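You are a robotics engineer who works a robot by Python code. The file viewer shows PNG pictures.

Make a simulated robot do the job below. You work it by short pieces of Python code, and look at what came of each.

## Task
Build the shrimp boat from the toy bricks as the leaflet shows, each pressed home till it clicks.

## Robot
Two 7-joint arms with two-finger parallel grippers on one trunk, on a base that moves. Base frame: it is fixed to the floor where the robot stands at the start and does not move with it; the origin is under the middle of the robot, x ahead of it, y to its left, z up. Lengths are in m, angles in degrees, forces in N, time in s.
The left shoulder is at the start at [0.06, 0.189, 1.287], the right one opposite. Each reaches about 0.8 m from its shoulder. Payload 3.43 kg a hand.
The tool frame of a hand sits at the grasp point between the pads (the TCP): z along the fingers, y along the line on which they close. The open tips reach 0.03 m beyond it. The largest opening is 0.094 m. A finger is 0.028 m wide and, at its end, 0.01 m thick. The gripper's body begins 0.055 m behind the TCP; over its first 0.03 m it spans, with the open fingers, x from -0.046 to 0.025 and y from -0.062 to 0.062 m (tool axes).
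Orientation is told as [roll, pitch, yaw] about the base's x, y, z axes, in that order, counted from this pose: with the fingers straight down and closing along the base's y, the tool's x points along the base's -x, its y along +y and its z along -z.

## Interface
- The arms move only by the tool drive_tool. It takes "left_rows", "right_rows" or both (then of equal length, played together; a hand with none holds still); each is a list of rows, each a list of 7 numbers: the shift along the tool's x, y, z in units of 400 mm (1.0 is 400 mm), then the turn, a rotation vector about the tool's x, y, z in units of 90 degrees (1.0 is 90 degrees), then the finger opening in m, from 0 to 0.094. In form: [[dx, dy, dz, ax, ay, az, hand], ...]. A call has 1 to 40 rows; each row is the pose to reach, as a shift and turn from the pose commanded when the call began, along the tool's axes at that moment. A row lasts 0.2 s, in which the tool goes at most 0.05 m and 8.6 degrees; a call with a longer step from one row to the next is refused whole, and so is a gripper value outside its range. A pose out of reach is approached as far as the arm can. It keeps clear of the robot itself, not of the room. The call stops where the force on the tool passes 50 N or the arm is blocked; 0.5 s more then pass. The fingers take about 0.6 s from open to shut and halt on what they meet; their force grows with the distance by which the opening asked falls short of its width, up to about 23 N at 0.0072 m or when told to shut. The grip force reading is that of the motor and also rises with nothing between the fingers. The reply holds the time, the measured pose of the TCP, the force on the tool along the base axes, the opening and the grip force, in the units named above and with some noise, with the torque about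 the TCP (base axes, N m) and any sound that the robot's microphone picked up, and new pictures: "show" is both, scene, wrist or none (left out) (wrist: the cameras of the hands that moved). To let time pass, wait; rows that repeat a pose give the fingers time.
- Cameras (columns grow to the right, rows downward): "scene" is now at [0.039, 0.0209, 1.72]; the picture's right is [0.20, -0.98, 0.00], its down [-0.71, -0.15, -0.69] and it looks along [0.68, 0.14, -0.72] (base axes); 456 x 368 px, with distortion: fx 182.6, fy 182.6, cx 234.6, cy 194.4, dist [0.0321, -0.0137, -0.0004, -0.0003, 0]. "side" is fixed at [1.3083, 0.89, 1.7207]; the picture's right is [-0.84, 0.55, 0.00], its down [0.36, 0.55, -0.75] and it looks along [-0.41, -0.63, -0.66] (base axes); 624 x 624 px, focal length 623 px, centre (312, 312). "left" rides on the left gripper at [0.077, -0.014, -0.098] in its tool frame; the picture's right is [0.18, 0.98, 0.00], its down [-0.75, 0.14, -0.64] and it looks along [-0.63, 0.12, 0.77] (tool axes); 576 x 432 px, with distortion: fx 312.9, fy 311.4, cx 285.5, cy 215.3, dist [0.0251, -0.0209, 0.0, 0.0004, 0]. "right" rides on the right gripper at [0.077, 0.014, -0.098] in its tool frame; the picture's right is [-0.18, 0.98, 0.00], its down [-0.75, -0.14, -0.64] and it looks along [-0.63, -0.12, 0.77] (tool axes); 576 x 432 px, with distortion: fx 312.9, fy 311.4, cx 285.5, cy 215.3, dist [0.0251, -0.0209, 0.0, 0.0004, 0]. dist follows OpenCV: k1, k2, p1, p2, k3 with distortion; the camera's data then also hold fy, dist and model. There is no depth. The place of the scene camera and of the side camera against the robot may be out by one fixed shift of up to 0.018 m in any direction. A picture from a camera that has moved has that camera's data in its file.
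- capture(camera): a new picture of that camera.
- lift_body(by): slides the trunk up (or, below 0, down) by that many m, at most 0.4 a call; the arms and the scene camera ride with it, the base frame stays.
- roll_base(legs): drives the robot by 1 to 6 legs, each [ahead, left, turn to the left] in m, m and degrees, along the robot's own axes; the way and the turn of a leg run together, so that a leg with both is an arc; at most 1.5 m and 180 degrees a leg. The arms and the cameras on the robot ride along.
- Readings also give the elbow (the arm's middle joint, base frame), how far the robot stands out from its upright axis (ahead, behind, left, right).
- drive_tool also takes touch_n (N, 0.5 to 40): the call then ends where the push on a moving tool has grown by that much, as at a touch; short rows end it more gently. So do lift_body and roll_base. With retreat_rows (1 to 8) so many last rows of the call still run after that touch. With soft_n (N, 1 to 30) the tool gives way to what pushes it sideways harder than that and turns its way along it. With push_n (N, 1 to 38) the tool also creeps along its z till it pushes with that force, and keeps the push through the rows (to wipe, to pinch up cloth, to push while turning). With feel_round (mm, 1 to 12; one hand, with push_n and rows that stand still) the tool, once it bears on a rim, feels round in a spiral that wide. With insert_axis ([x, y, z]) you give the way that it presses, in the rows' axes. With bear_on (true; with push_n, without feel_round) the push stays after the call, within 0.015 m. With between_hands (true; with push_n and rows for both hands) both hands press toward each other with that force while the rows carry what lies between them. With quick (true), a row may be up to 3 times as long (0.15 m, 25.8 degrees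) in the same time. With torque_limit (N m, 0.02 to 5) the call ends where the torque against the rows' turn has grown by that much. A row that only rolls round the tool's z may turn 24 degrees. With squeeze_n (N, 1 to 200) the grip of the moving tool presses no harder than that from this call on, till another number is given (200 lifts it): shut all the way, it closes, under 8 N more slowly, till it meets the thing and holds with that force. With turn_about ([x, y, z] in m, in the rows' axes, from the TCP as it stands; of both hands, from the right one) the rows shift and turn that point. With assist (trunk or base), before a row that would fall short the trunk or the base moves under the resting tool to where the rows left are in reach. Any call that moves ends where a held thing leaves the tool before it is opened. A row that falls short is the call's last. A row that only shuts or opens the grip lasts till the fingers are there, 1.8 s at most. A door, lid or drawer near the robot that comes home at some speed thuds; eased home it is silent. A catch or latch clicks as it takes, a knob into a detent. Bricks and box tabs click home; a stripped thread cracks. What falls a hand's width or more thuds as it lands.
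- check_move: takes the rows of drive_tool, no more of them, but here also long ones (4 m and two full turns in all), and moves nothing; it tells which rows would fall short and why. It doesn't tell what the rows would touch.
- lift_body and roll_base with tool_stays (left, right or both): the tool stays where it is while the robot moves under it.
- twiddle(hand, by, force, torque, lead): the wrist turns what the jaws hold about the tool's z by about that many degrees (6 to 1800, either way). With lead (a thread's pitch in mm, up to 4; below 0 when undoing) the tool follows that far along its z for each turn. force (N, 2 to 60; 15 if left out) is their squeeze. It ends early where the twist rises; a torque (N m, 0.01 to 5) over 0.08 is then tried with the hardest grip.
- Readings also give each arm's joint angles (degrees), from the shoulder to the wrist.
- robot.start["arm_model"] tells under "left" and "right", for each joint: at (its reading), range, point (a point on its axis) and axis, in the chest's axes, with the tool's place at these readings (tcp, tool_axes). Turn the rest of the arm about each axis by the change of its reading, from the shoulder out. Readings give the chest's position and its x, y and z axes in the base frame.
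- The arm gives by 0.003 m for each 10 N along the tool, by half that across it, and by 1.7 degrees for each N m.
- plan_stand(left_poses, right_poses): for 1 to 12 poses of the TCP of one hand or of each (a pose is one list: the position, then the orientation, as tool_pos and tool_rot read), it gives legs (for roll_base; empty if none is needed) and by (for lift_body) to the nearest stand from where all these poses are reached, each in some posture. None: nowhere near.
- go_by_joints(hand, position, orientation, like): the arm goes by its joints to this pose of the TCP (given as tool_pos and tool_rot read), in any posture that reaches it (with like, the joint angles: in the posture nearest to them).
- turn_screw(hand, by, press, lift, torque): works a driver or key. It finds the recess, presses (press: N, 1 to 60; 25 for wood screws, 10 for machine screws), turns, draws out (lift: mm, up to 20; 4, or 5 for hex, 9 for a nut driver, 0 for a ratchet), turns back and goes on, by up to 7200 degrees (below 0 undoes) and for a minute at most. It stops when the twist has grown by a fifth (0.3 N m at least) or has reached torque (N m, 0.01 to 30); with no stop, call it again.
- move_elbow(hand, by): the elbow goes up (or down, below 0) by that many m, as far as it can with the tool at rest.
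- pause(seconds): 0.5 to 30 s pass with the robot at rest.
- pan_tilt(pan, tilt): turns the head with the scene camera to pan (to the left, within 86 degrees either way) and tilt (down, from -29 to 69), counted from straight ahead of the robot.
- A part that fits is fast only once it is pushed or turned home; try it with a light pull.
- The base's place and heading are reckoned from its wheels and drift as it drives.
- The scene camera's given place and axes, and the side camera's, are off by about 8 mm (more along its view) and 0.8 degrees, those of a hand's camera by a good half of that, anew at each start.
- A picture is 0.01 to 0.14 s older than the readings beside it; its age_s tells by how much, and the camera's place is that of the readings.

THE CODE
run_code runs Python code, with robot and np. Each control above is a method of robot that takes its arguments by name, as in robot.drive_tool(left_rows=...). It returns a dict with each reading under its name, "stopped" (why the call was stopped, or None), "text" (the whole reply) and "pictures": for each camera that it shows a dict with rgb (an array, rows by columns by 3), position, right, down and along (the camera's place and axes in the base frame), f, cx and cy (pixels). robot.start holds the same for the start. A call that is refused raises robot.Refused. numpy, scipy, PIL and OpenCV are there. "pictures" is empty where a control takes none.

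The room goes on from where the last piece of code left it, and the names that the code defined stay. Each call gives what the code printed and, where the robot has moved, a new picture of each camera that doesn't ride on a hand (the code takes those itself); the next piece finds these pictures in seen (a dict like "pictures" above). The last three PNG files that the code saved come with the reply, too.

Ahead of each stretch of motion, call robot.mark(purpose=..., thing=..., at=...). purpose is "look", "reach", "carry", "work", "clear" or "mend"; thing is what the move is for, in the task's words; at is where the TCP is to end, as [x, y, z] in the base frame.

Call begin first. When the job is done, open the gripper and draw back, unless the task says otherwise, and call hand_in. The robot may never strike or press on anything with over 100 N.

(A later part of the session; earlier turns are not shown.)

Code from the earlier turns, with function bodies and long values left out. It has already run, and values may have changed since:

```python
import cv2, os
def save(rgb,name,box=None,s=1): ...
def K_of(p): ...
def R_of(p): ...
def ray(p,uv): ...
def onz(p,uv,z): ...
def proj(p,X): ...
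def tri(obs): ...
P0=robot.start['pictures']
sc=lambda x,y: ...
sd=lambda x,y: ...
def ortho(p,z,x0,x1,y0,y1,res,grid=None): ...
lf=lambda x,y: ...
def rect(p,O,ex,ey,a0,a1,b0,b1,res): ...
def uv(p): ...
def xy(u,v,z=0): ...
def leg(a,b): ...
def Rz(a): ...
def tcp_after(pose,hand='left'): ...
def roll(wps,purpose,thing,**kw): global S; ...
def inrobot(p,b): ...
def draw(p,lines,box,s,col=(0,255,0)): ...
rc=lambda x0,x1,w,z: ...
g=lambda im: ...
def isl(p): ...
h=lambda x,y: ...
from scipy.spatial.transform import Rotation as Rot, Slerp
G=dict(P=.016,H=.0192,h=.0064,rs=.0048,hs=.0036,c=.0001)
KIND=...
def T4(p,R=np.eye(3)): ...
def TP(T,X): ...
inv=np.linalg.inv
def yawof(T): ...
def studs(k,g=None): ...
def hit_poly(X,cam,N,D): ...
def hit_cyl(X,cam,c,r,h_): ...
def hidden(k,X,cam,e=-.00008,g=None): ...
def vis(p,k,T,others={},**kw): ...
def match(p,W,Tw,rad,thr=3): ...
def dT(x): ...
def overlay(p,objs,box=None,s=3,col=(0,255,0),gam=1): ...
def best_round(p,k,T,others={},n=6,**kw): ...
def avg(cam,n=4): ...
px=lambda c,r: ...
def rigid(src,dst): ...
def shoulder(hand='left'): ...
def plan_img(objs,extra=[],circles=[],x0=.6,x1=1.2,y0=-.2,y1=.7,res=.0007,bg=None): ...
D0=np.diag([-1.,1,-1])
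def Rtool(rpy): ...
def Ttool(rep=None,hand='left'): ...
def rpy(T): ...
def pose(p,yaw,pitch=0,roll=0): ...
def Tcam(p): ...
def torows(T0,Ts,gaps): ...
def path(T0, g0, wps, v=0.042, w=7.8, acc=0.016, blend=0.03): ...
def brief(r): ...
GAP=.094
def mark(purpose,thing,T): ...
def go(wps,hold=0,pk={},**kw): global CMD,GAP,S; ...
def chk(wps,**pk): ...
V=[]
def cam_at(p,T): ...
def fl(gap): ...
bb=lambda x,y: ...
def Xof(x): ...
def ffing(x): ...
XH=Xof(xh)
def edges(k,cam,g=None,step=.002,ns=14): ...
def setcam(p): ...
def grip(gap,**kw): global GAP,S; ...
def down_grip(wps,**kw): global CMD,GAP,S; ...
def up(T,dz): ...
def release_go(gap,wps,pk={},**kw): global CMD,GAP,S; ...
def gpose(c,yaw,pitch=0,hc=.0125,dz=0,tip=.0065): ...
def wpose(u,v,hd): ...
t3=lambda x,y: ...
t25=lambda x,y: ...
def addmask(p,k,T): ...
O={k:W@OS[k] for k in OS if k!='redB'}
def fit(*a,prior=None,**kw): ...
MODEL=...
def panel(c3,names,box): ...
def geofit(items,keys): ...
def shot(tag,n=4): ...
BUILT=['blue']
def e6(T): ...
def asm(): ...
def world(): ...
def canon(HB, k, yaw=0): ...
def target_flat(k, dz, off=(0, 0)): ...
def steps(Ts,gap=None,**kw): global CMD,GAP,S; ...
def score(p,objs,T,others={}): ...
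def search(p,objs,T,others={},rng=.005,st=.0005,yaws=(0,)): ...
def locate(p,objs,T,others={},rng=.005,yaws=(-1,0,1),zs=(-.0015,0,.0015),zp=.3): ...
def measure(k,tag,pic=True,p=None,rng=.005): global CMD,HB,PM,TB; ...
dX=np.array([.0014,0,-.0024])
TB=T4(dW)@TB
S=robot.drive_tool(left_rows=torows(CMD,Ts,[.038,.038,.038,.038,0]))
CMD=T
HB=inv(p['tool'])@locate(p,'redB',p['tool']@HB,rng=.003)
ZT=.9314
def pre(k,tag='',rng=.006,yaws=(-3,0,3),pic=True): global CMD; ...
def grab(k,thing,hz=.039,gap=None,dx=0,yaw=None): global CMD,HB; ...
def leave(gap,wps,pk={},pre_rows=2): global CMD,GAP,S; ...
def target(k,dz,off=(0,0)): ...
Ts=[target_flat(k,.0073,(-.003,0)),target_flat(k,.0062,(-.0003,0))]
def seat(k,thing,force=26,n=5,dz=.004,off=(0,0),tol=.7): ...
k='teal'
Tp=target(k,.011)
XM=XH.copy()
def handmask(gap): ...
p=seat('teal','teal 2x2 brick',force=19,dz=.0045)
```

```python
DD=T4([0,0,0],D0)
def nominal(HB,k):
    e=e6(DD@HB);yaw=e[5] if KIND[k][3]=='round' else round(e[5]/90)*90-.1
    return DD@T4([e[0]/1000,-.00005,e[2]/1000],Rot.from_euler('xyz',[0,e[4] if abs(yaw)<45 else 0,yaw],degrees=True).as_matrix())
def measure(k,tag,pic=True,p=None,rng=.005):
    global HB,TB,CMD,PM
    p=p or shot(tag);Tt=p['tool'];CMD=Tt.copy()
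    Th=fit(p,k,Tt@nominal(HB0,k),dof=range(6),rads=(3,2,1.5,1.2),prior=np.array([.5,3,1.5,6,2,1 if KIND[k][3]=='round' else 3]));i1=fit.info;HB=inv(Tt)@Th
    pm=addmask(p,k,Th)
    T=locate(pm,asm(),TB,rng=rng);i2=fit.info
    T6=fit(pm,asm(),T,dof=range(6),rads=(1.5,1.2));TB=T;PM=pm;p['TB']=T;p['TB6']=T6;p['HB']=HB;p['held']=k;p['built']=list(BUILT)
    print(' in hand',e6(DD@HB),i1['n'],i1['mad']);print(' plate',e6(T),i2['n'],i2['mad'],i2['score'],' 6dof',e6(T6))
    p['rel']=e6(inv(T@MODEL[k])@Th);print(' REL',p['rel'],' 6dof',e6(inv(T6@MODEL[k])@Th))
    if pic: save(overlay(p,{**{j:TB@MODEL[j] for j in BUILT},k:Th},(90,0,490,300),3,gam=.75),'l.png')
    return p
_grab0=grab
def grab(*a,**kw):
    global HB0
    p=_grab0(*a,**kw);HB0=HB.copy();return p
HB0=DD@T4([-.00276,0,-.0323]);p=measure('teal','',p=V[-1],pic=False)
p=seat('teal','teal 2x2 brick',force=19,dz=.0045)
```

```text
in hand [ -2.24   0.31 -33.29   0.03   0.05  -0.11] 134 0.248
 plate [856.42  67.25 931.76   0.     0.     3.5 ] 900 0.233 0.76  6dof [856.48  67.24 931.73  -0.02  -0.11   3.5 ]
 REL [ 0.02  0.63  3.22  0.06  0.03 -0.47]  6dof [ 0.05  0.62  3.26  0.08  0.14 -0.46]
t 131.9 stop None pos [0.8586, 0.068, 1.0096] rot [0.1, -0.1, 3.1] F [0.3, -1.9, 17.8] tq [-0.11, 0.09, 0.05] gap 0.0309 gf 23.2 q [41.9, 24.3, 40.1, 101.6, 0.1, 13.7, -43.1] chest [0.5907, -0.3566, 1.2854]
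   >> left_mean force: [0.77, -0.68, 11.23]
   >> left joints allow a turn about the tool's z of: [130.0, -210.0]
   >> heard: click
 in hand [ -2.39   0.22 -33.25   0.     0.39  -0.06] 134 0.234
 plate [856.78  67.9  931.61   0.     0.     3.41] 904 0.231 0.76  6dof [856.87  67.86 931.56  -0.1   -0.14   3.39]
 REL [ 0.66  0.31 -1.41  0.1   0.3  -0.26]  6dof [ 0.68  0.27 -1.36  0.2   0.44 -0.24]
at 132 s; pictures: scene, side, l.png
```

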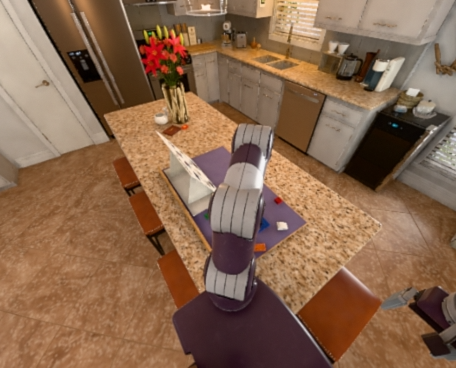

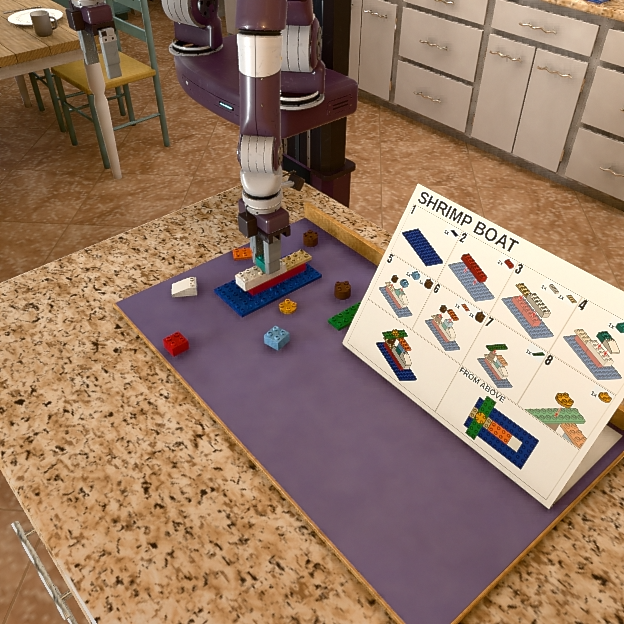

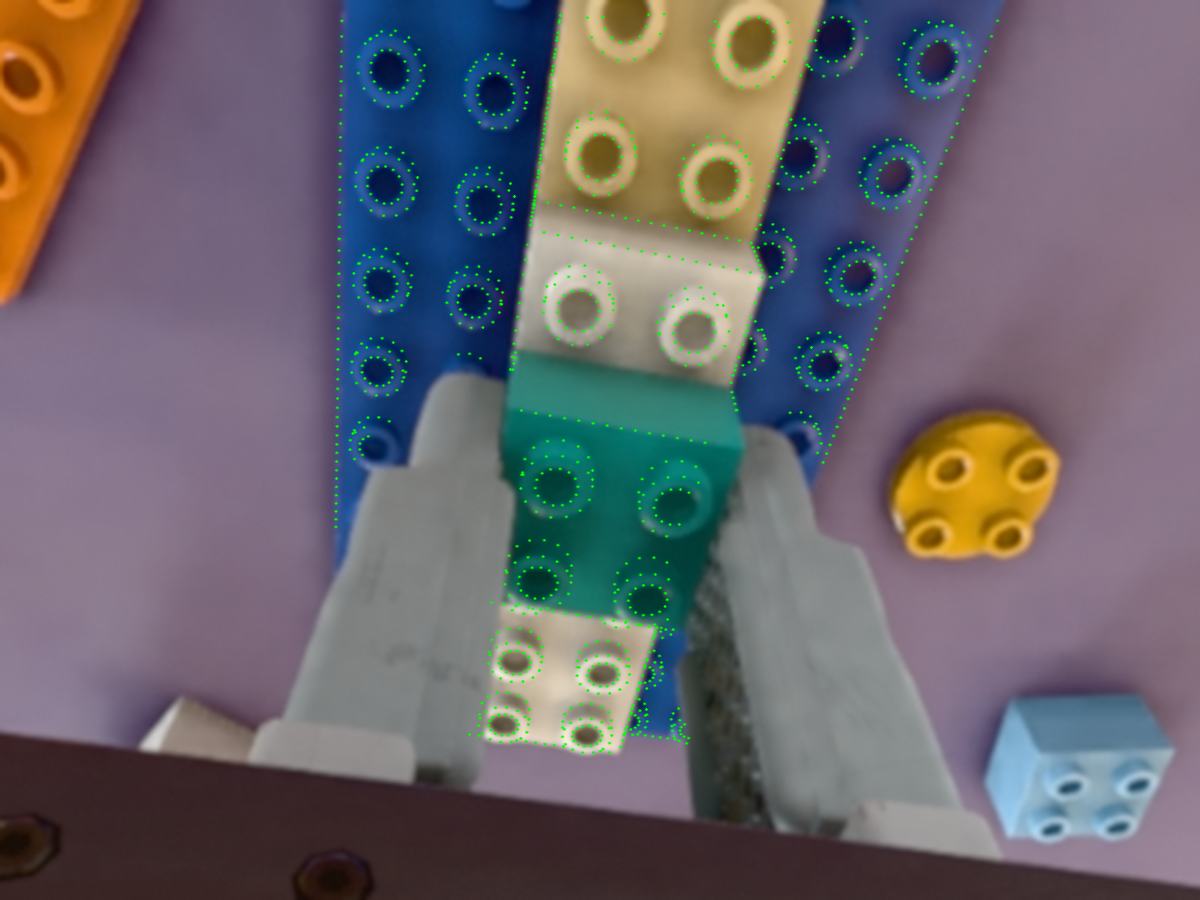

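```python
BUILT.append('teal')
def measure(k,tag,pic=True,p=None,rng=.005):
    global HB,TB,CMD,PM
    p=p or shot(tag);Tt=p['tool'];CMD=Tt.copy()
    Th=fit(p,k,Tt@nominal(HB0,k),dof=(0,1,3,4,5) if KIND[k][0]<4 else range(6),rads=(3,2,1.5,1.2),prior=np.array([.5,3,1.5,6,3,1 if KIND[k][3]=='round' else 3]));i1=fit.info;HB=inv(Tt)@Th
    pm=addmask(p,k,Th)
    T=locate(pm,asm(),TB,rng=rng);i2=fit.info
    T6=fit(pm,asm(),T,dof=range(6),rads=(1.5,1.2));TB=T;PM=pm;p['TB']=T;p['TB6']=T6;p['HB']=HB;p['held']=k;p['built']=list(BUILT)
    print(' in hand',e6(DD@HB),i1['n'],i1['mad']);print(' plate',e6(T),i2['n'],i2['mad'],i2['score'],' 6dof',e6(T6))
    p['rel']=e6(inv(T@MODEL[k])@Th);print(' REL',p['rel'],' 6dof',e6(inv(T6@MODEL[k])@Th))
    if pic: save(overlay(p,{**{j:TB@MODEL[j] for j in BUILT},k:Th},(90,0,490,300),3,gam=.75),'l.png')
    return p
k='slope';O[k]=T4([0,.004,0])@O[k];Tp=pose([*TP(O[k],[-.003,0,0])[:2],ZT+.068],yawof(O[k]))
mark('reach','white slope',Tp)
leave(.044,[(up(CMD,.042),.044),(up(Tp,.04),.048),(Tp,.048)])
p=pre(k)
```

```text
t 134.5 stop None pos [0.9915, -0.0096, 0.9996] rot [-0.1, 0.1, -27.0] F [-0.2, -0.1, 0.3] tq [0.01, -0.02, 0.0] gap 0.0467 gf 0.0 q [19.0, 34.7, 34.1, 88.5, 0.3, 22.8, -50.7] chest [0.5917, -0.3553, 1.2863]
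   >> left joints allow a turn about the tool's z of: [120.0, -220.0]
   err mm [-2.7 -2.   0.2]
  slope [999.61  -8.09 933.54   0.     0.   -27.11] {'n': 176, 'mad': 0.302, 'x': array([-1.28, -0.23,  2.14,  0.  ,  0.  ,  0.02]), 'score': np.float64(0.63)} in tool [  5.46   5.23 -65.82   0.18  -0.03  -0.12]
at 135 s; pictures: scene, side, l.png
```

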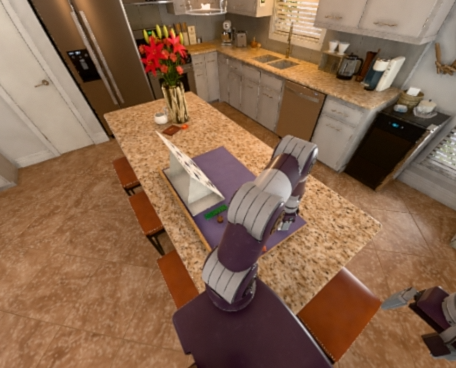

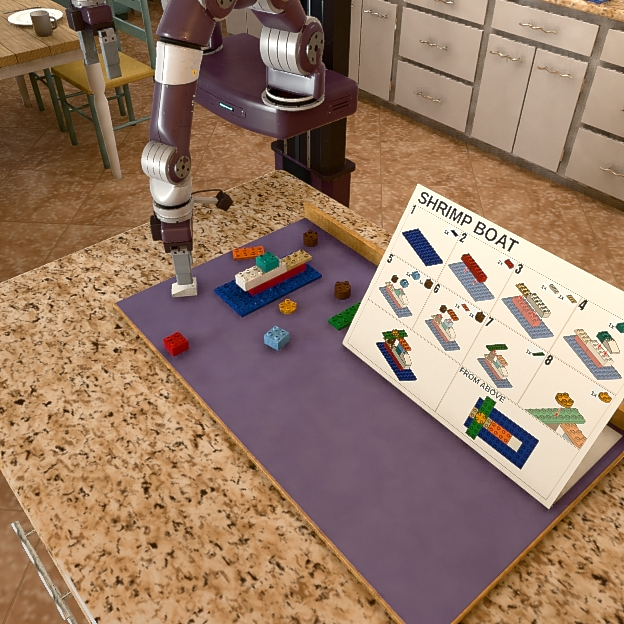

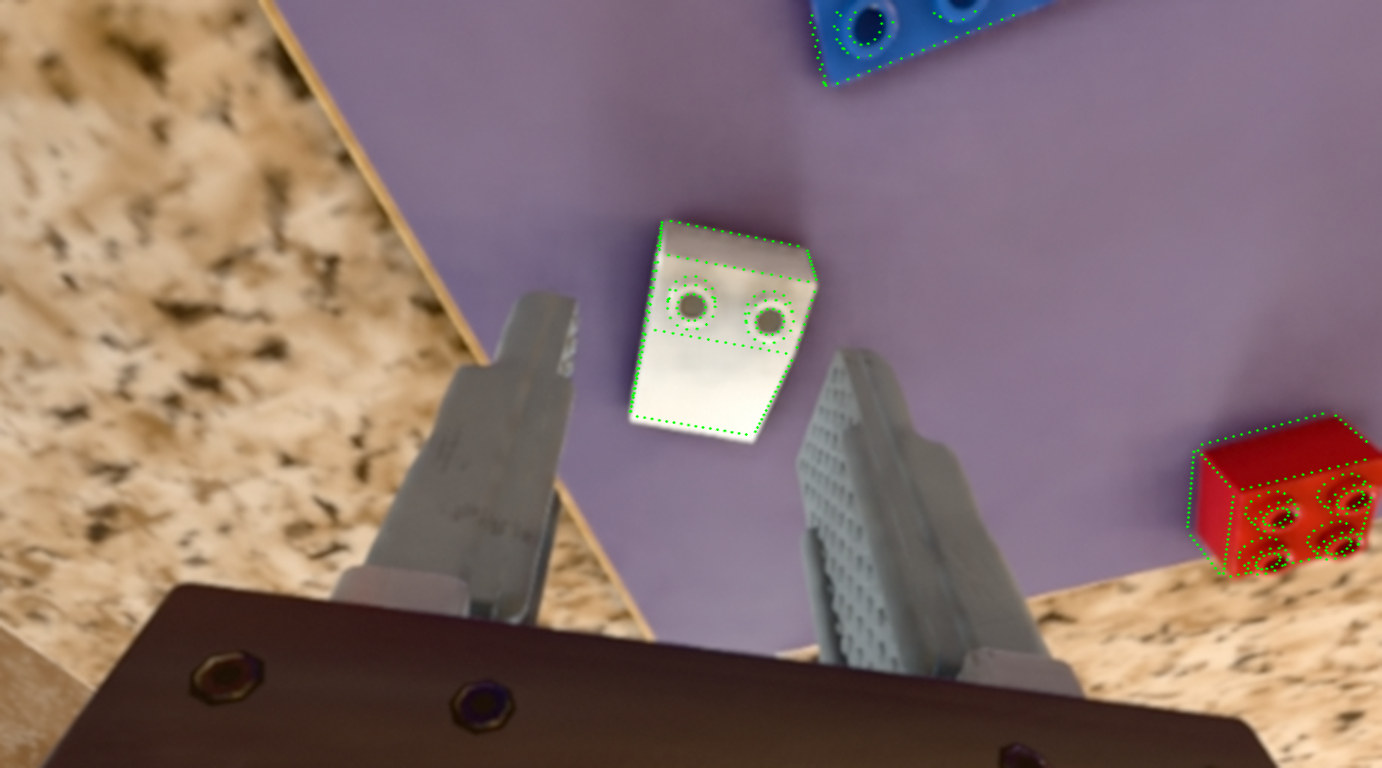

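```python
best=[]
for lip in (.0048,.0056,.0064,.0072):
    G['lip']=lip;T=locate(p,k,T4([*O[k][:2,3],ZT],O[k][:3,:3]),zs=(0,),zp=2.);print(lip,e6(T),fit.info);best.append((fit.info['score'],lip,T))
_,G['lip'],O[k]=max(best,key=lambda a:a[0])
def grab(k,thing,hz=.039,gap=None,dx=0,yaw=None,yaws=(-2,0,2)):
    global HB,CMD,HB0
    yaw=yawof(O[k]) if yaw is None else yaw
    Tg=pose(TP(O[k],[dx,0,0])+[0,0,hz],yaw);mark('reach',thing,Tg)
    top=G[KIND[k][2]]+.036-hz;wp=[(Tg,gap or GAP)]
    if CMD[2,3]-Tg[2,3]>top+.004 and np.linalg.norm((CMD-Tg)[:2,3])>.002: wp=[(up(Tg,top),gap or GAP)]+wp
    down_grip(wp)
    p=shot(k+' held');CMD=p['tool'].copy()
    T=locate(p,k,T4([*O[k][:2,3],ZT],O[k][:3,:3]),rng=.004,zs=(0,),yaws=yaws,zp=1.5);HB=inv(CMD)@T;HB0=HB.copy();print('  held',e6(DD@HB),e6(T),fit.info)
    save(overlay(p,{k:T},(140,0,440,290),3,gam=.7),'h.png')
    assert .027<S['left_finger_gap']<.034 and S['stopped'] is None
    return p
p=grab(k,'white slope',hz=.0325,dx=-.003)
Tp=target(k,.012,(.007,0))
mark('carry','white slope',Tp)
go([(up(CMD,.06),0),(T4([.012,0,.016])@Tp,0),(Tp,0)],pk=dict(acc=.012,blend=.02))
p=measure(k,k+' hover')
```

```text
0.0048 [999.31  -8.06 934.35   0.     0.   -26.93] {'n': 190, 'mad': 0.314, 'x': array([-1.4 , -0.14,  2.95,  0.  ,  0.  ,  1.18]), 'score': np.float64(0.65)}
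0.0056 [999.22  -8.1  934.56   0.     0.   -27.01] {'n': 192, 'mad': 0.3, 'x': array([-1.02,  0.02,  3.16,  0.  ,  0.  ,  1.1 ]), 'score': np.float64(0.71)}
0.0064 [999.59  -8.14 933.55   0.     0.   -27.19] {'n': 192, 'mad': 0.237, 'x': array([-0.67,  0.16,  2.15,  0.  ,  0.  ,  0.91]), 'score': np.float64(0.76)}
0.0072 [1000.06   -8.18  932.3     0.      0.    -27.34] {'n': 193, 'mad': 0.208, 'x': array([-0.24,  0.34,  0.9 ,  0.  ,  0.  ,  0.76]), 'score': np.float64(0.74)}
t 136.6 stop None pos [0.9985, -0.0048, 0.9661] rot [0.0, 0.1, -27.3] F [-0.6, 0.7, -0.3] tq [0.02, -0.02, -0.01] gap 0.0308 gf 23.1 q [19.3, 40.8, 34.4, 83.9, -0.3, 20.9, -50.7] chest [0.5918, -0.3553, 1.2863]
   >> left_mean force: [-0.01, -0.22, -0.04]
   >> left joints allow a turn about the tool's z of: [120.0, -220.0]
   err mm [1.6 2.  0. ]
  held [  1.23  -0.17 -31.55   0.1   -0.13  -0.45] [999.49  -4.4  934.72   0.     0.   -27.76] {'n': 117, 'mad': 0.374, 'x': array([-1.53, -0.52,  3.32,  0.  ,  0.  , -0.56]), 'score': np.float64(0.61)}
t 138.8 stop None pos [0.9005, 0.0731, 1.0209] rot [-0.1, -0.4, 3.5] F [-0.1, 1.0, -0.4] tq [-0.01, 0.0, 0.0] gap 0.0308 gf 22.9 q [37.5, 26.4, 36.8, 97.0, 0.8, 19.6, -39.0] chest [0.5915, -0.355, 1.2863]
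   >> left joints allow a turn about the tool's z of: [130.0, -210.0]
   rows 10 err mm [-2.   2.3  0.9]
 in hand [  1.35  -0.62 -31.55  -1.19  -0.68   0.05] 117 0.287
 plate [856.37  68.81 932.02   0.     0.     3.41] 610 0.213 0.78  6dof [856.51  68.83 931.87  -0.    -0.19   3.39]
 REL [ 6.2   0.1  12.51 -1.24 -0.99  0.16]  6dof [ 6.25  0.1  12.5  -1.23 -0.81  0.19]
at 139 s; pictures: scene, side, h.png, l.png
```

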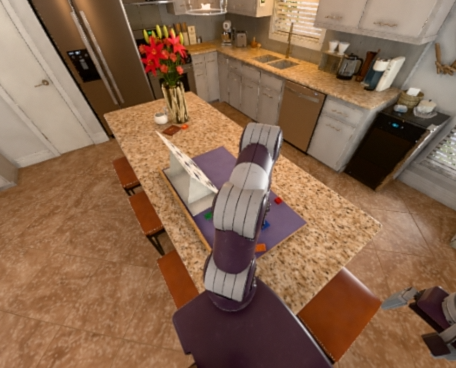

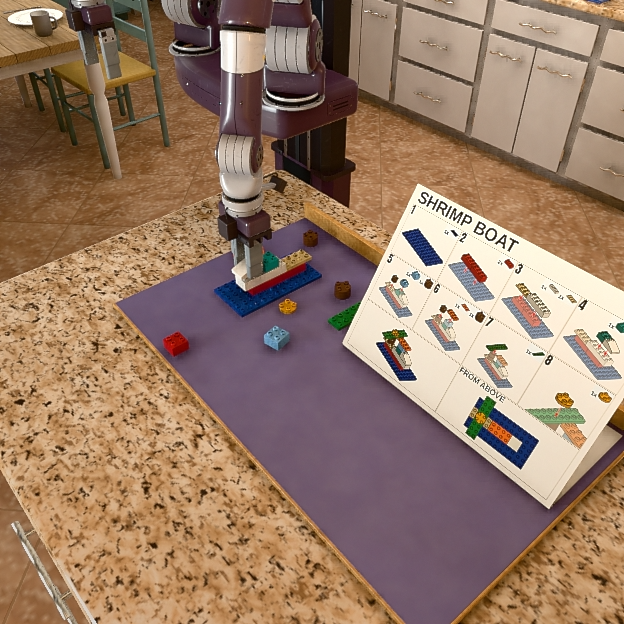

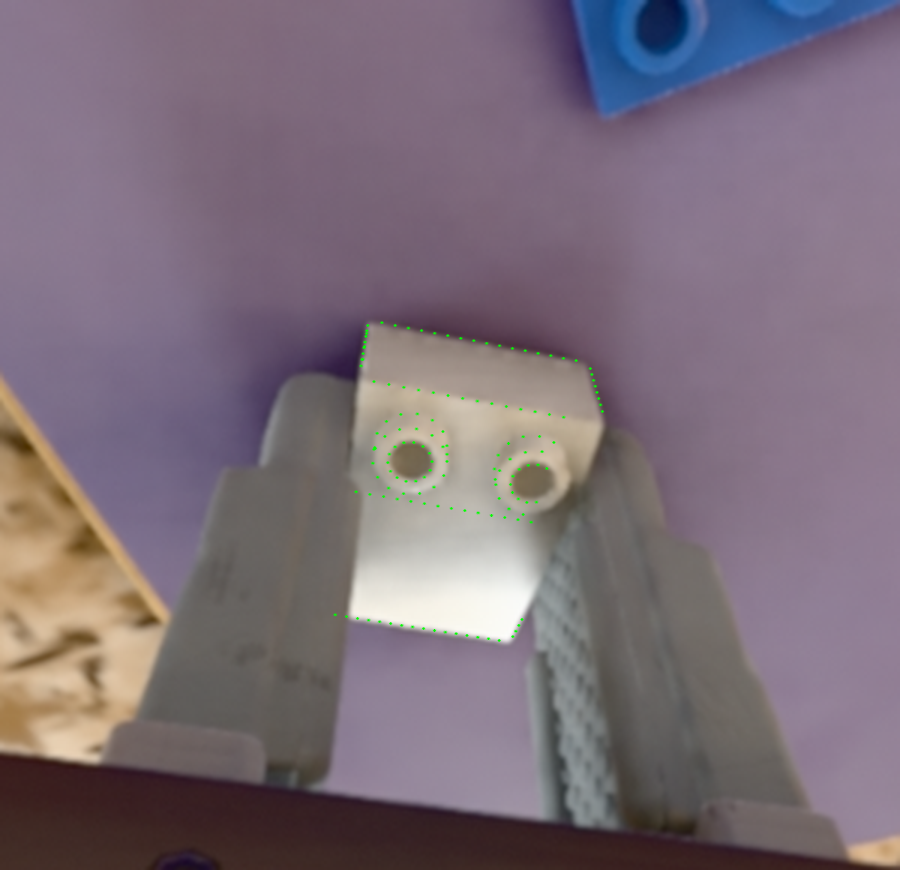

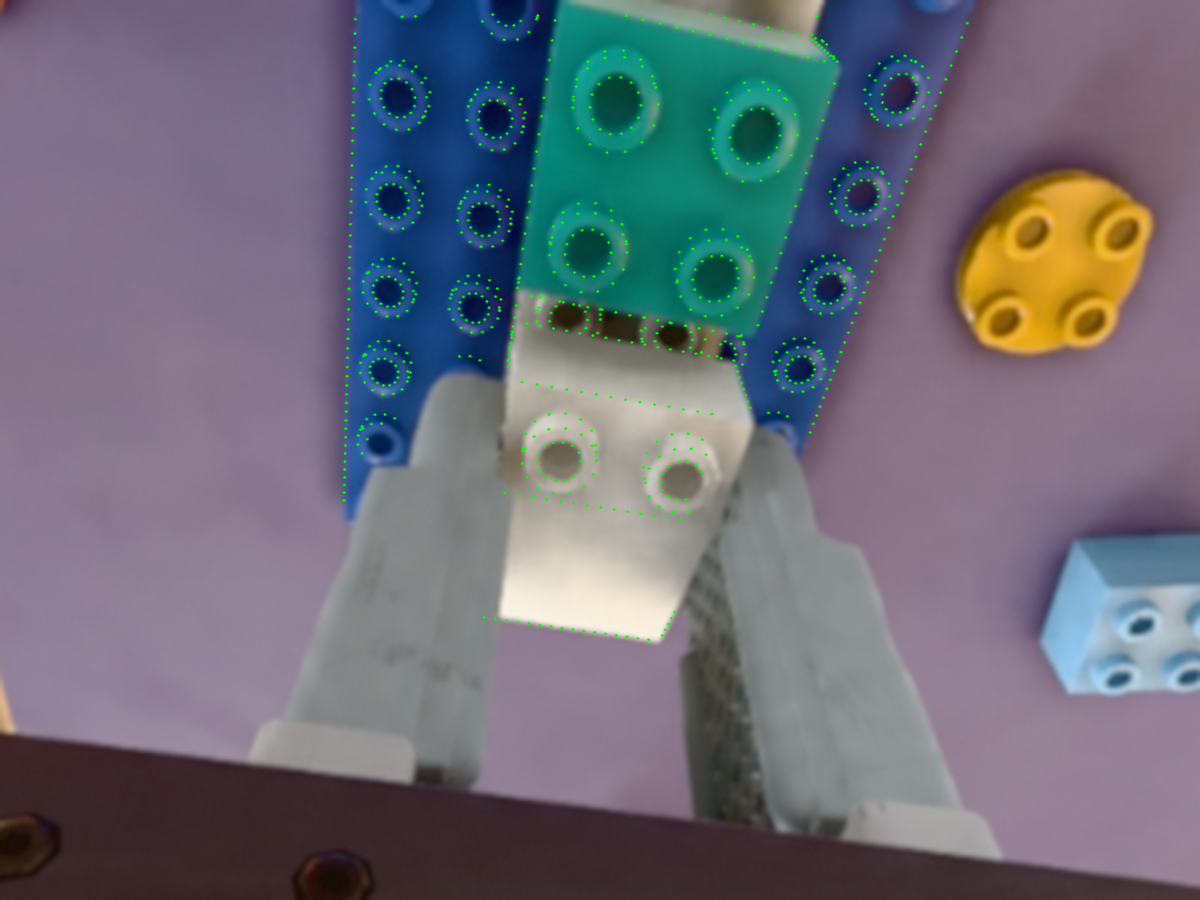

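```python
ph=V[-2];ZT=.932
Tb=locate(ph,'blue',TB,zs=(0,),yaws=(0,),zp=.5);print('plate in held view',e6(Tb))
T=fit(ph,k,T4([1.0007,-.0044,.9323],Rz(-27.4)),dof=(0,1,5),rads=(2,1.5,1.2));HB0=inv(ph['tool'])@T;print(e6(DD@HB0),fit.info)
def measure(k,tag,pic=True,p=None,rng=.005):
    global HB,TB,CMD,PM
    p=p or shot(tag);Tt=p['tool'];CMD=Tt.copy()
    Th=fit(p,k,Tt@nominal(HB0,k),dof=(0,1,5) if KIND[k][0]<4 else range(6),rads=(3,2,1.5,1.2),prior=np.array([.5,3,1.5,6,3,1 if KIND[k][3]=='round' else 3]));i1=fit.info;HB=inv(Tt)@Th
    pm=addmask(p,k,Th)
    T=locate(pm,asm(),TB,rng=rng);i2=fit.info
    T6=fit(pm,asm(),T,dof=range(6),rads=(1.5,1.2));TB=T;PM=pm;p['TB']=T;p['TB6']=T6;p['HB']=HB;p['held']=k;p['built']=list(BUILT)
    print(' in hand',e6(DD@HB),i1['n'],i1['mad']);print(' plate',e6(T),i2['n'],i2['mad'],i2['score'],' 6dof',e6(T6))
    p['rel']=e6(inv(T@MODEL[k])@Th);print(' REL',p['rel'],' 6dof',e6(inv(T6@MODEL[k])@Th))
    if pic: save(overlay(p,{**{j:TB@MODEL[j] for j in BUILT},k:Th},(90,0,490,300),3,gam=.75),'l.png')
    return p
p=measure(k,'',p=p,pic=False)
Ts=[target_flat(k,.008,(.002,0)),target_flat(k,.0058,(.0003,0))]
mark('carry','white slope',Ts[-1]);steps(Ts)
p=measure(k,'slope low')
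```

```text
plate in held view [856.54  69.74 931.72   0.     0.     3.5 ]
[  2.3    0.32 -33.96   0.09  -0.13   0.22] {'n': 107, 'mad': 0.273, 'x': array([-0.01, -0.07,  0.  ,  0.  ,  0.  ,  0.31])}
 in hand [  2.36   0.22 -33.96  -0.    -0.13  -0.06] 107 0.365
 plate [856.37  68.81 932.01   0.     0.     3.41] 612 0.217 0.78  6dof [856.51  68.82 931.88  -0.    -0.19   3.4 ]
 REL [ 7.22  0.94 10.11 -0.05 -0.44  0.05]  6dof [ 7.26  0.94 10.09 -0.05 -0.26  0.06]
t 139.6 stop None pos [0.8939, 0.0692, 1.0147] rot [-0.1, -0.4, 3.5] F [-0.4, -0.6, -0.6] tq [-0.02, 0.03, -0.02] gap 0.0308 gf 23.4 q [37.8, 26.2, 37.6, 97.8, 0.8, 18.1, -39.5] chest [0.5913, -0.355, 1.2863]
   >> left joints allow a turn about the tool's z of: [130.0, -210.0]
 in hand [  2.26   0.2  -33.96  -0.    -0.13   0.5 ] 85 0.266
 plate [857.28  69.09 931.33   0.     0.     3.45] 728 0.264 0.75  6dof [857.38  69.11 931.23   0.02  -0.13   3.43]
 REL [ 0.56 -0.74  4.89 -0.1  -0.47  0.55]  6dof [ 0.57 -0.73  4.89 -0.12 -0.34  0.56]
at 140 s; pictures: scene, side, l.png
```

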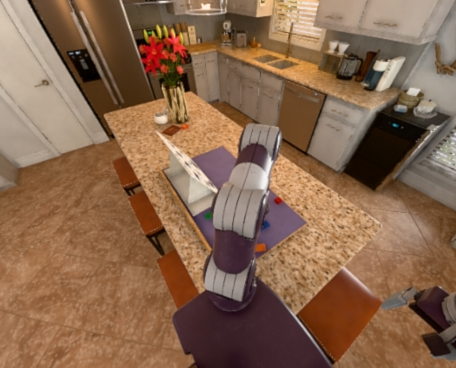

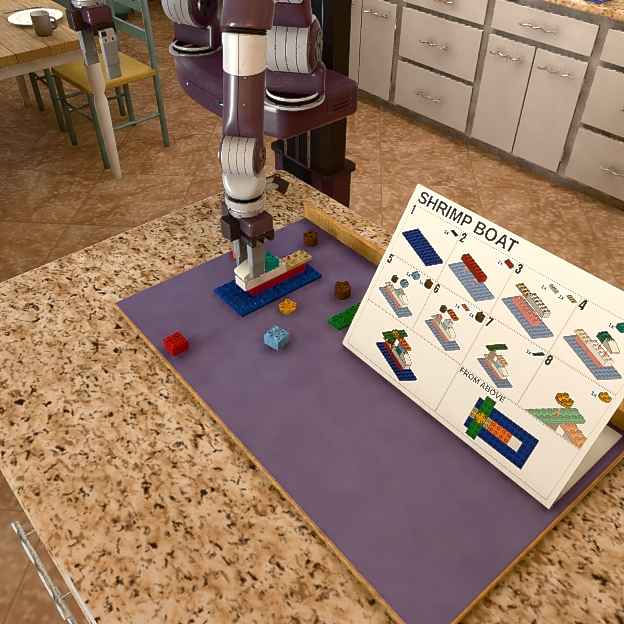

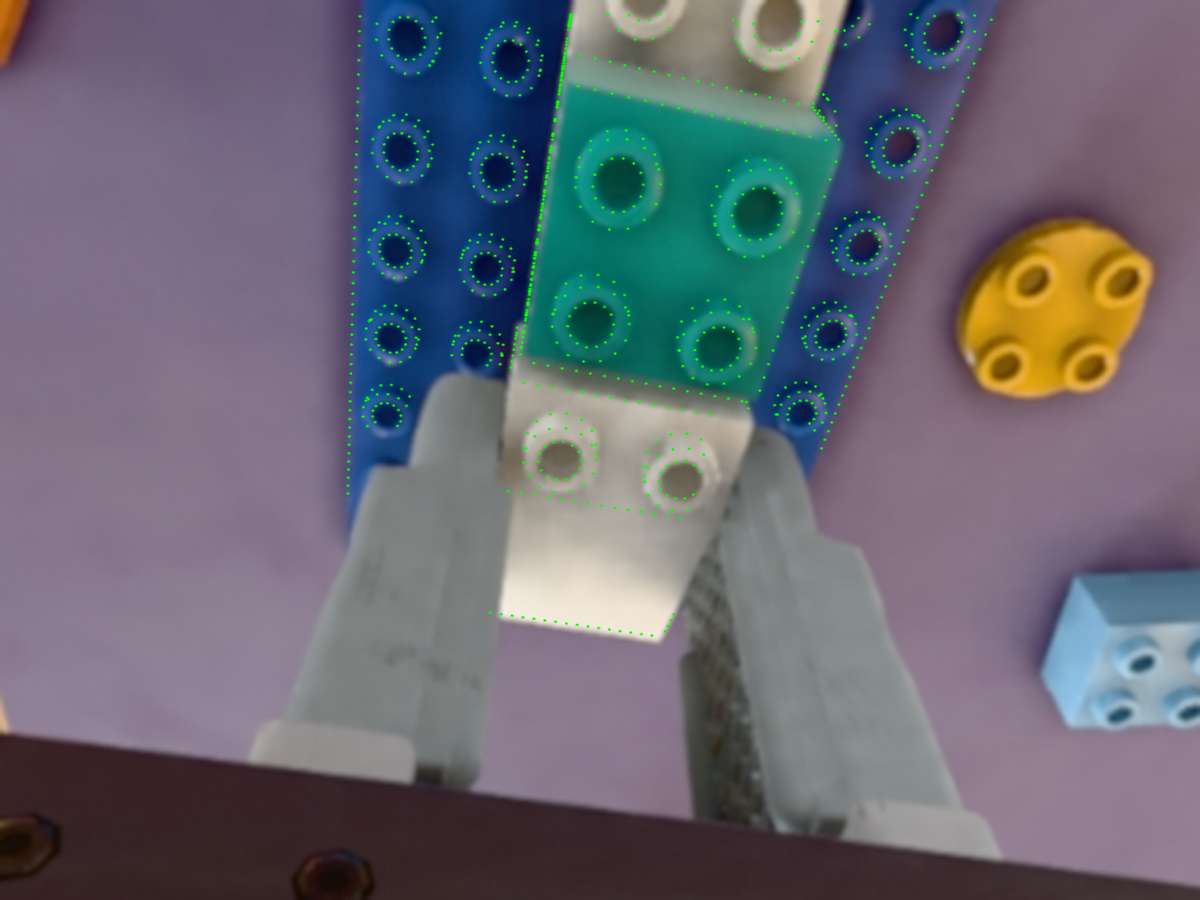

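```python
HB=nominal(HB0,k)
p=seat('slope','white slope',force=23,dz=.004)
```

```text
t 140.0 stop None pos [0.8933, 0.0712, 1.0153] rot [-0.1, -0.3, 3.4] F [1.3, -0.6, 0.0] tq [0.01, -0.01, -0.03] gap 0.0308 gf 23.2 q [38.0, 26.2, 37.6, 97.7, 0.8, 18.1, -39.7] chest [0.5913, -0.355, 1.2863]
   >> left joints allow a turn about the tool's z of: [130.0, -210.0]
 in hand [  2.27   0.16 -33.96  -0.    -0.13   0.39] 86 0.275
 plate [856.97  69.43 931.     0.     0.     3.42] 679 0.204 0.77  6dof [857.08  69.4  930.89  -0.05  -0.15   3.4 ]
 REL [-0.02 -0.41  4.53 -0.1  -0.45  0.45]  6dof [-0.   -0.4   4.54 -0.04 -0.3   0.47]
t 141.2 stop None pos [0.8926, 0.0713, 1.0099] rot [0.2, -0.5, 3.4] F [1.9, 0.4, 20.4] tq [0.06, 0.07, 0.01] gap 0.0308 gf 23.2 q [38.0, 27.3, 37.9, 97.0, 0.4, 17.3, -39.2] chest [0.5901, -0.3564, 1.2856]
   >> left_mean force: [0.9, 0.82, 13.87]
   >> left joints allow a turn about the tool's z of: [130.0, -210.0]
 in hand [  2.31   0.19 -33.96  -0.    -0.13   0.51] 91 0.239
 plate [856.98  68.79 931.96   0.     0.     3.26] 714 0.238 0.76  6dof [857.01  68.77 931.92  -0.05  -0.04   3.26]
 REL [ 0.21  0.23 -0.6   0.22 -0.52  0.67]  6dof [ 0.21  0.21 -0.59  0.27 -0.48  0.67]
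at 141 s; pictures: scene, side, l.png
```

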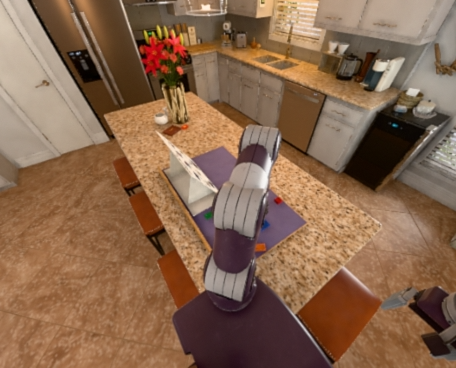

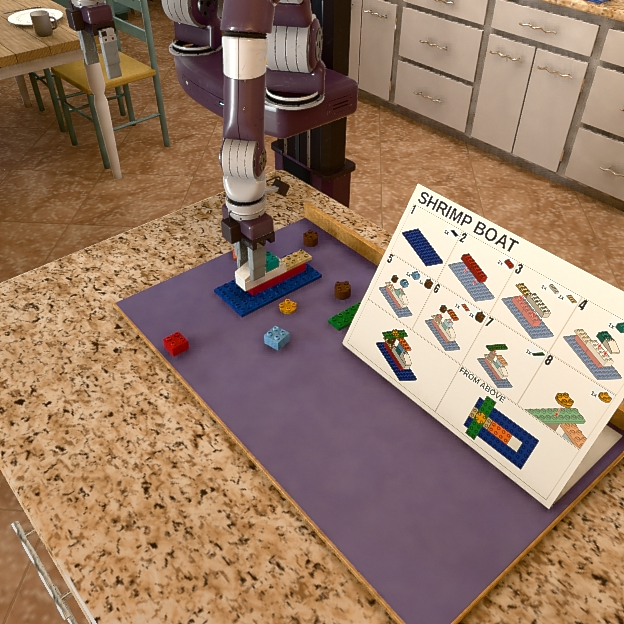

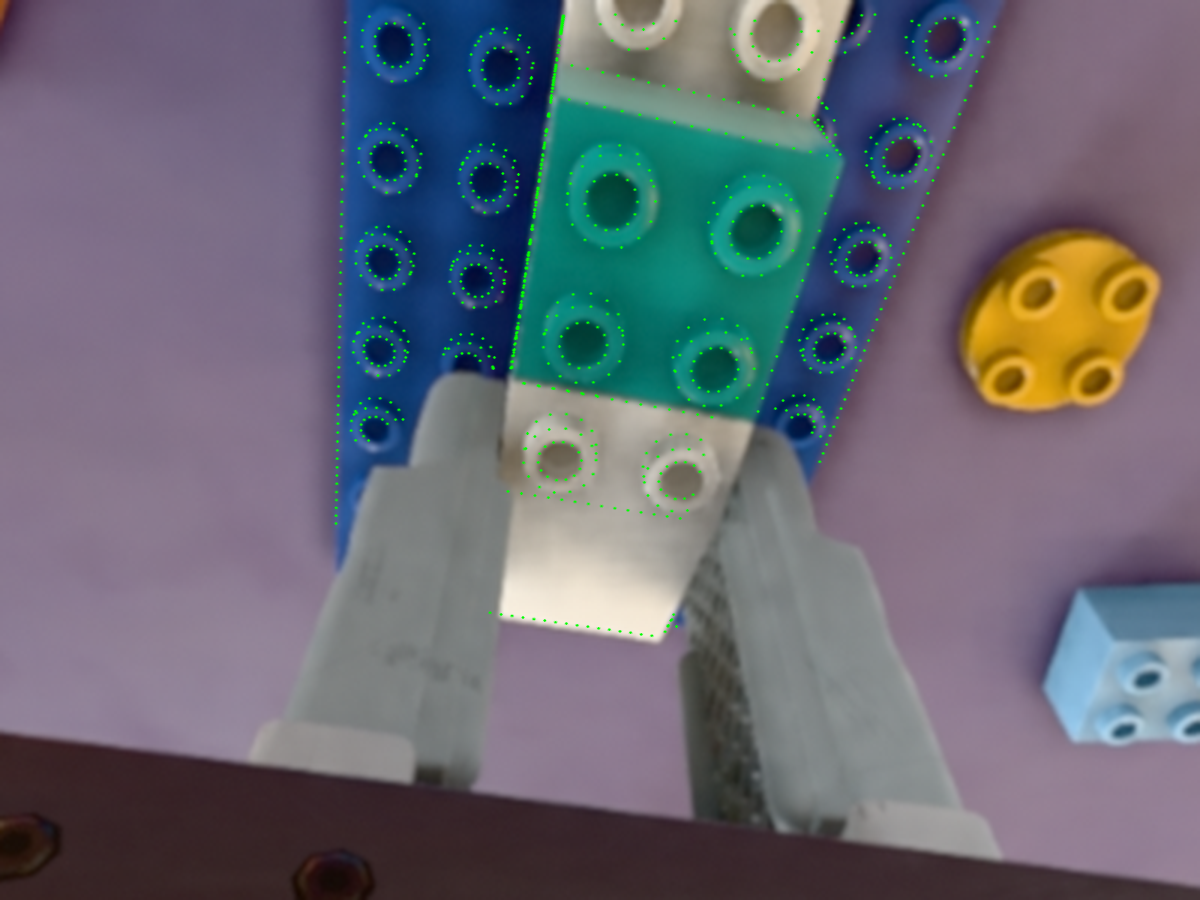

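```python
steps([CMD]*3,push_n=27);p=measure('slope','slope pressed2',rng=.004)
```

```text
t 142.0 stop None pos [0.8935, 0.0707, 1.0092] rot [0.3, -0.5, 3.4] F [0.8, 0.1, 24.8] tq [-0.01, 0.12, 0.02] gap 0.0308 gf 23.2 q [38.0, 27.4, 37.9, 96.9, 0.3, 17.2, -39.2] chest [0.5898, -0.3568, 1.2856]
   >> left_mean force: [0.19, 1.65, 24.01]
   >> left joints allow a turn about the tool's z of: [130.0, -210.0]
   >> heard: click
 in hand [  2.84   0.17 -33.96  -0.    -0.13   0.22] 101 0.35
 plate [857.02  69.33 931.45   0.     0.     3.3 ] 714 0.235 0.77  6dof [857.09  69.33 931.37  -0.01  -0.08   3.29]
 REL [ 0.82  0.21 -1.16  0.28 -0.58  0.35]  6dof [ 0.81  0.2  -1.13  0.29 -0.5   0.35]
at 142 s; pictures: scene, side, l.png
```

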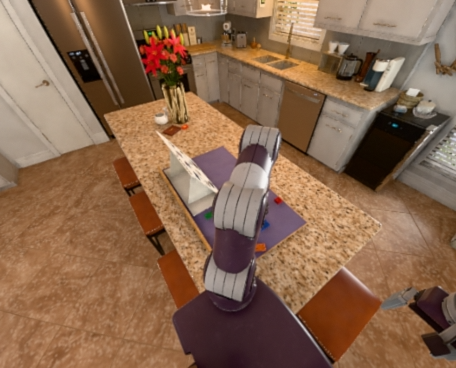

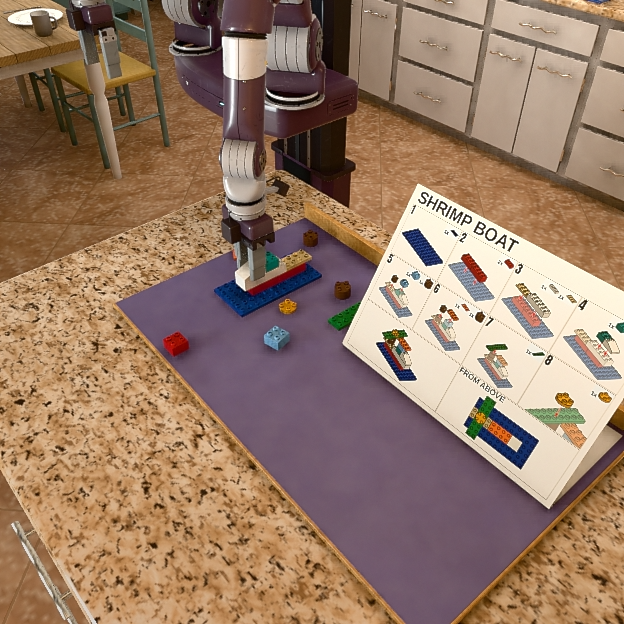

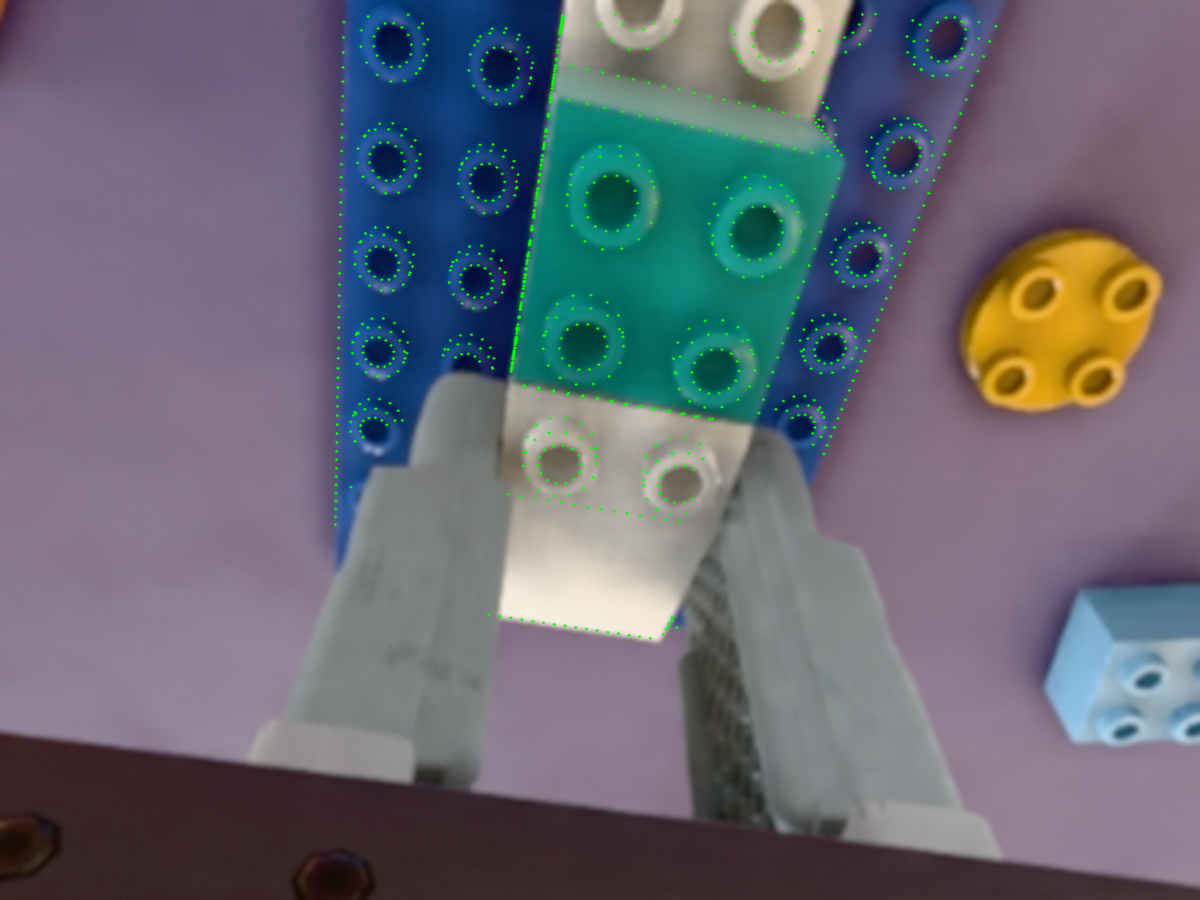

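```python
BUILT.append('slope');ZT=.9316
k='lblue';Tp=pose([*O[k][:2,3],ZT+.066],yawof(O[k]))
mark('reach','light blue 2x2 brick',Tp)
leave(.044,[(up(CMD,.042),.044),(up(Tp,.04),.047),(Tp,.047)])
p=pre(k,pic=False);assert fit.info['score']>.6
p=grab(k,'light blue 2x2 brick',hz=.035)
Tp=target(k,.011)
mark('carry','light blue 2x2 brick',Tp)
go([(up(CMD,.085),0),(up(Tp,.02),0),(Tp,0)],pk=dict(acc=.012))
p=measure(k,k+' hover')
```

```text
t 144.4 stop None pos [0.9301, 0.2124, 0.9988] rot [-0.2, 0.1, 18.1] F [-0.3, -0.4, -0.1] tq [0.03, -0.01, -0.02] gap 0.0468 gf 0.1 q [47.6, 50.0, 23.8, 68.6, 0.3, 37.8, -34.1] chest [0.5909, -0.3547, 1.2847]
   >> left joints allow a turn about the tool's z of: [130.0, -200.0]
   err mm [-1.6 -1.4  1.2]
  lblue [932.08 213.37 931.7    0.     0.    17.46] {'n': 224, 'mad': 0.157, 'x': array([-0.13,  0.12,  0.1 ,  0.  ,  0.  , -0.24]), 'score': np.float64(0.84)} in tool [  1.54   1.02 -67.51   0.28  -0.07  -0.69]
t 146.7 stop None pos [0.9306, 0.2158, 0.9635] rot [0.0, 0.3, 17.3] F [0.3, 0.0, 0.2] tq [0.01, -0.01, -0.01] gap 0.0314 gf 22.8 q [47.7, 55.4, 24.0, 65.1, -0.3, 35.6, -34.5] chest [0.5908, -0.3546, 1.2847]
   >> left_mean force: [-0.19, -0.09, 0.16]
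   >> left joints allow a turn about the tool's z of: [130.0, -200.0]
   err mm [-1.5  2.4 -3.2]
  held [  0.95   0.15 -31.13   0.01  -0.29  -0.5 ] [932.26 215.66 932.63   0.     0.    16.82] {'n': 135, 'mad': 0.173, 'x': array([-0.85,  0.05,  1.03,  0.  ,  0.  , -0.64]), 'score': np.float64(0.74)}
t 149.0 stop None pos [0.8531, 0.0671, 1.0371] rot [0.1, 0.3, 3.7] F [0.1, 0.5, -0.5] tq [0.02, 0.02, 0.0] gap 0.0314 gf 22.8 q [42.2, 18.4, 39.5, 104.9, -0.8, 17.3, -42.2] chest [0.5906, -0.355, 1.2847]
   >> left joints allow a turn about the tool's z of: [130.0, -210.0]
   rows 10 err mm [-3.1 -2.  -0.5]
 in hand [  0.93   0.1  -31.13   0.    -0.29  -0.23] 129 0.226
 plate [856.73  67.57 931.3    0.     0.     3.32] 956 0.223 0.76  6dof [856.86  67.62 931.25   0.12  -0.24   3.32]
 REL [-2.34 -0.09 10.08  0.11 -0.02  0.15]  6dof [-2.17  0.02 10.14 -0.01  0.22  0.15]
at 149 s; pictures: scene, side, h.png, l.png
```

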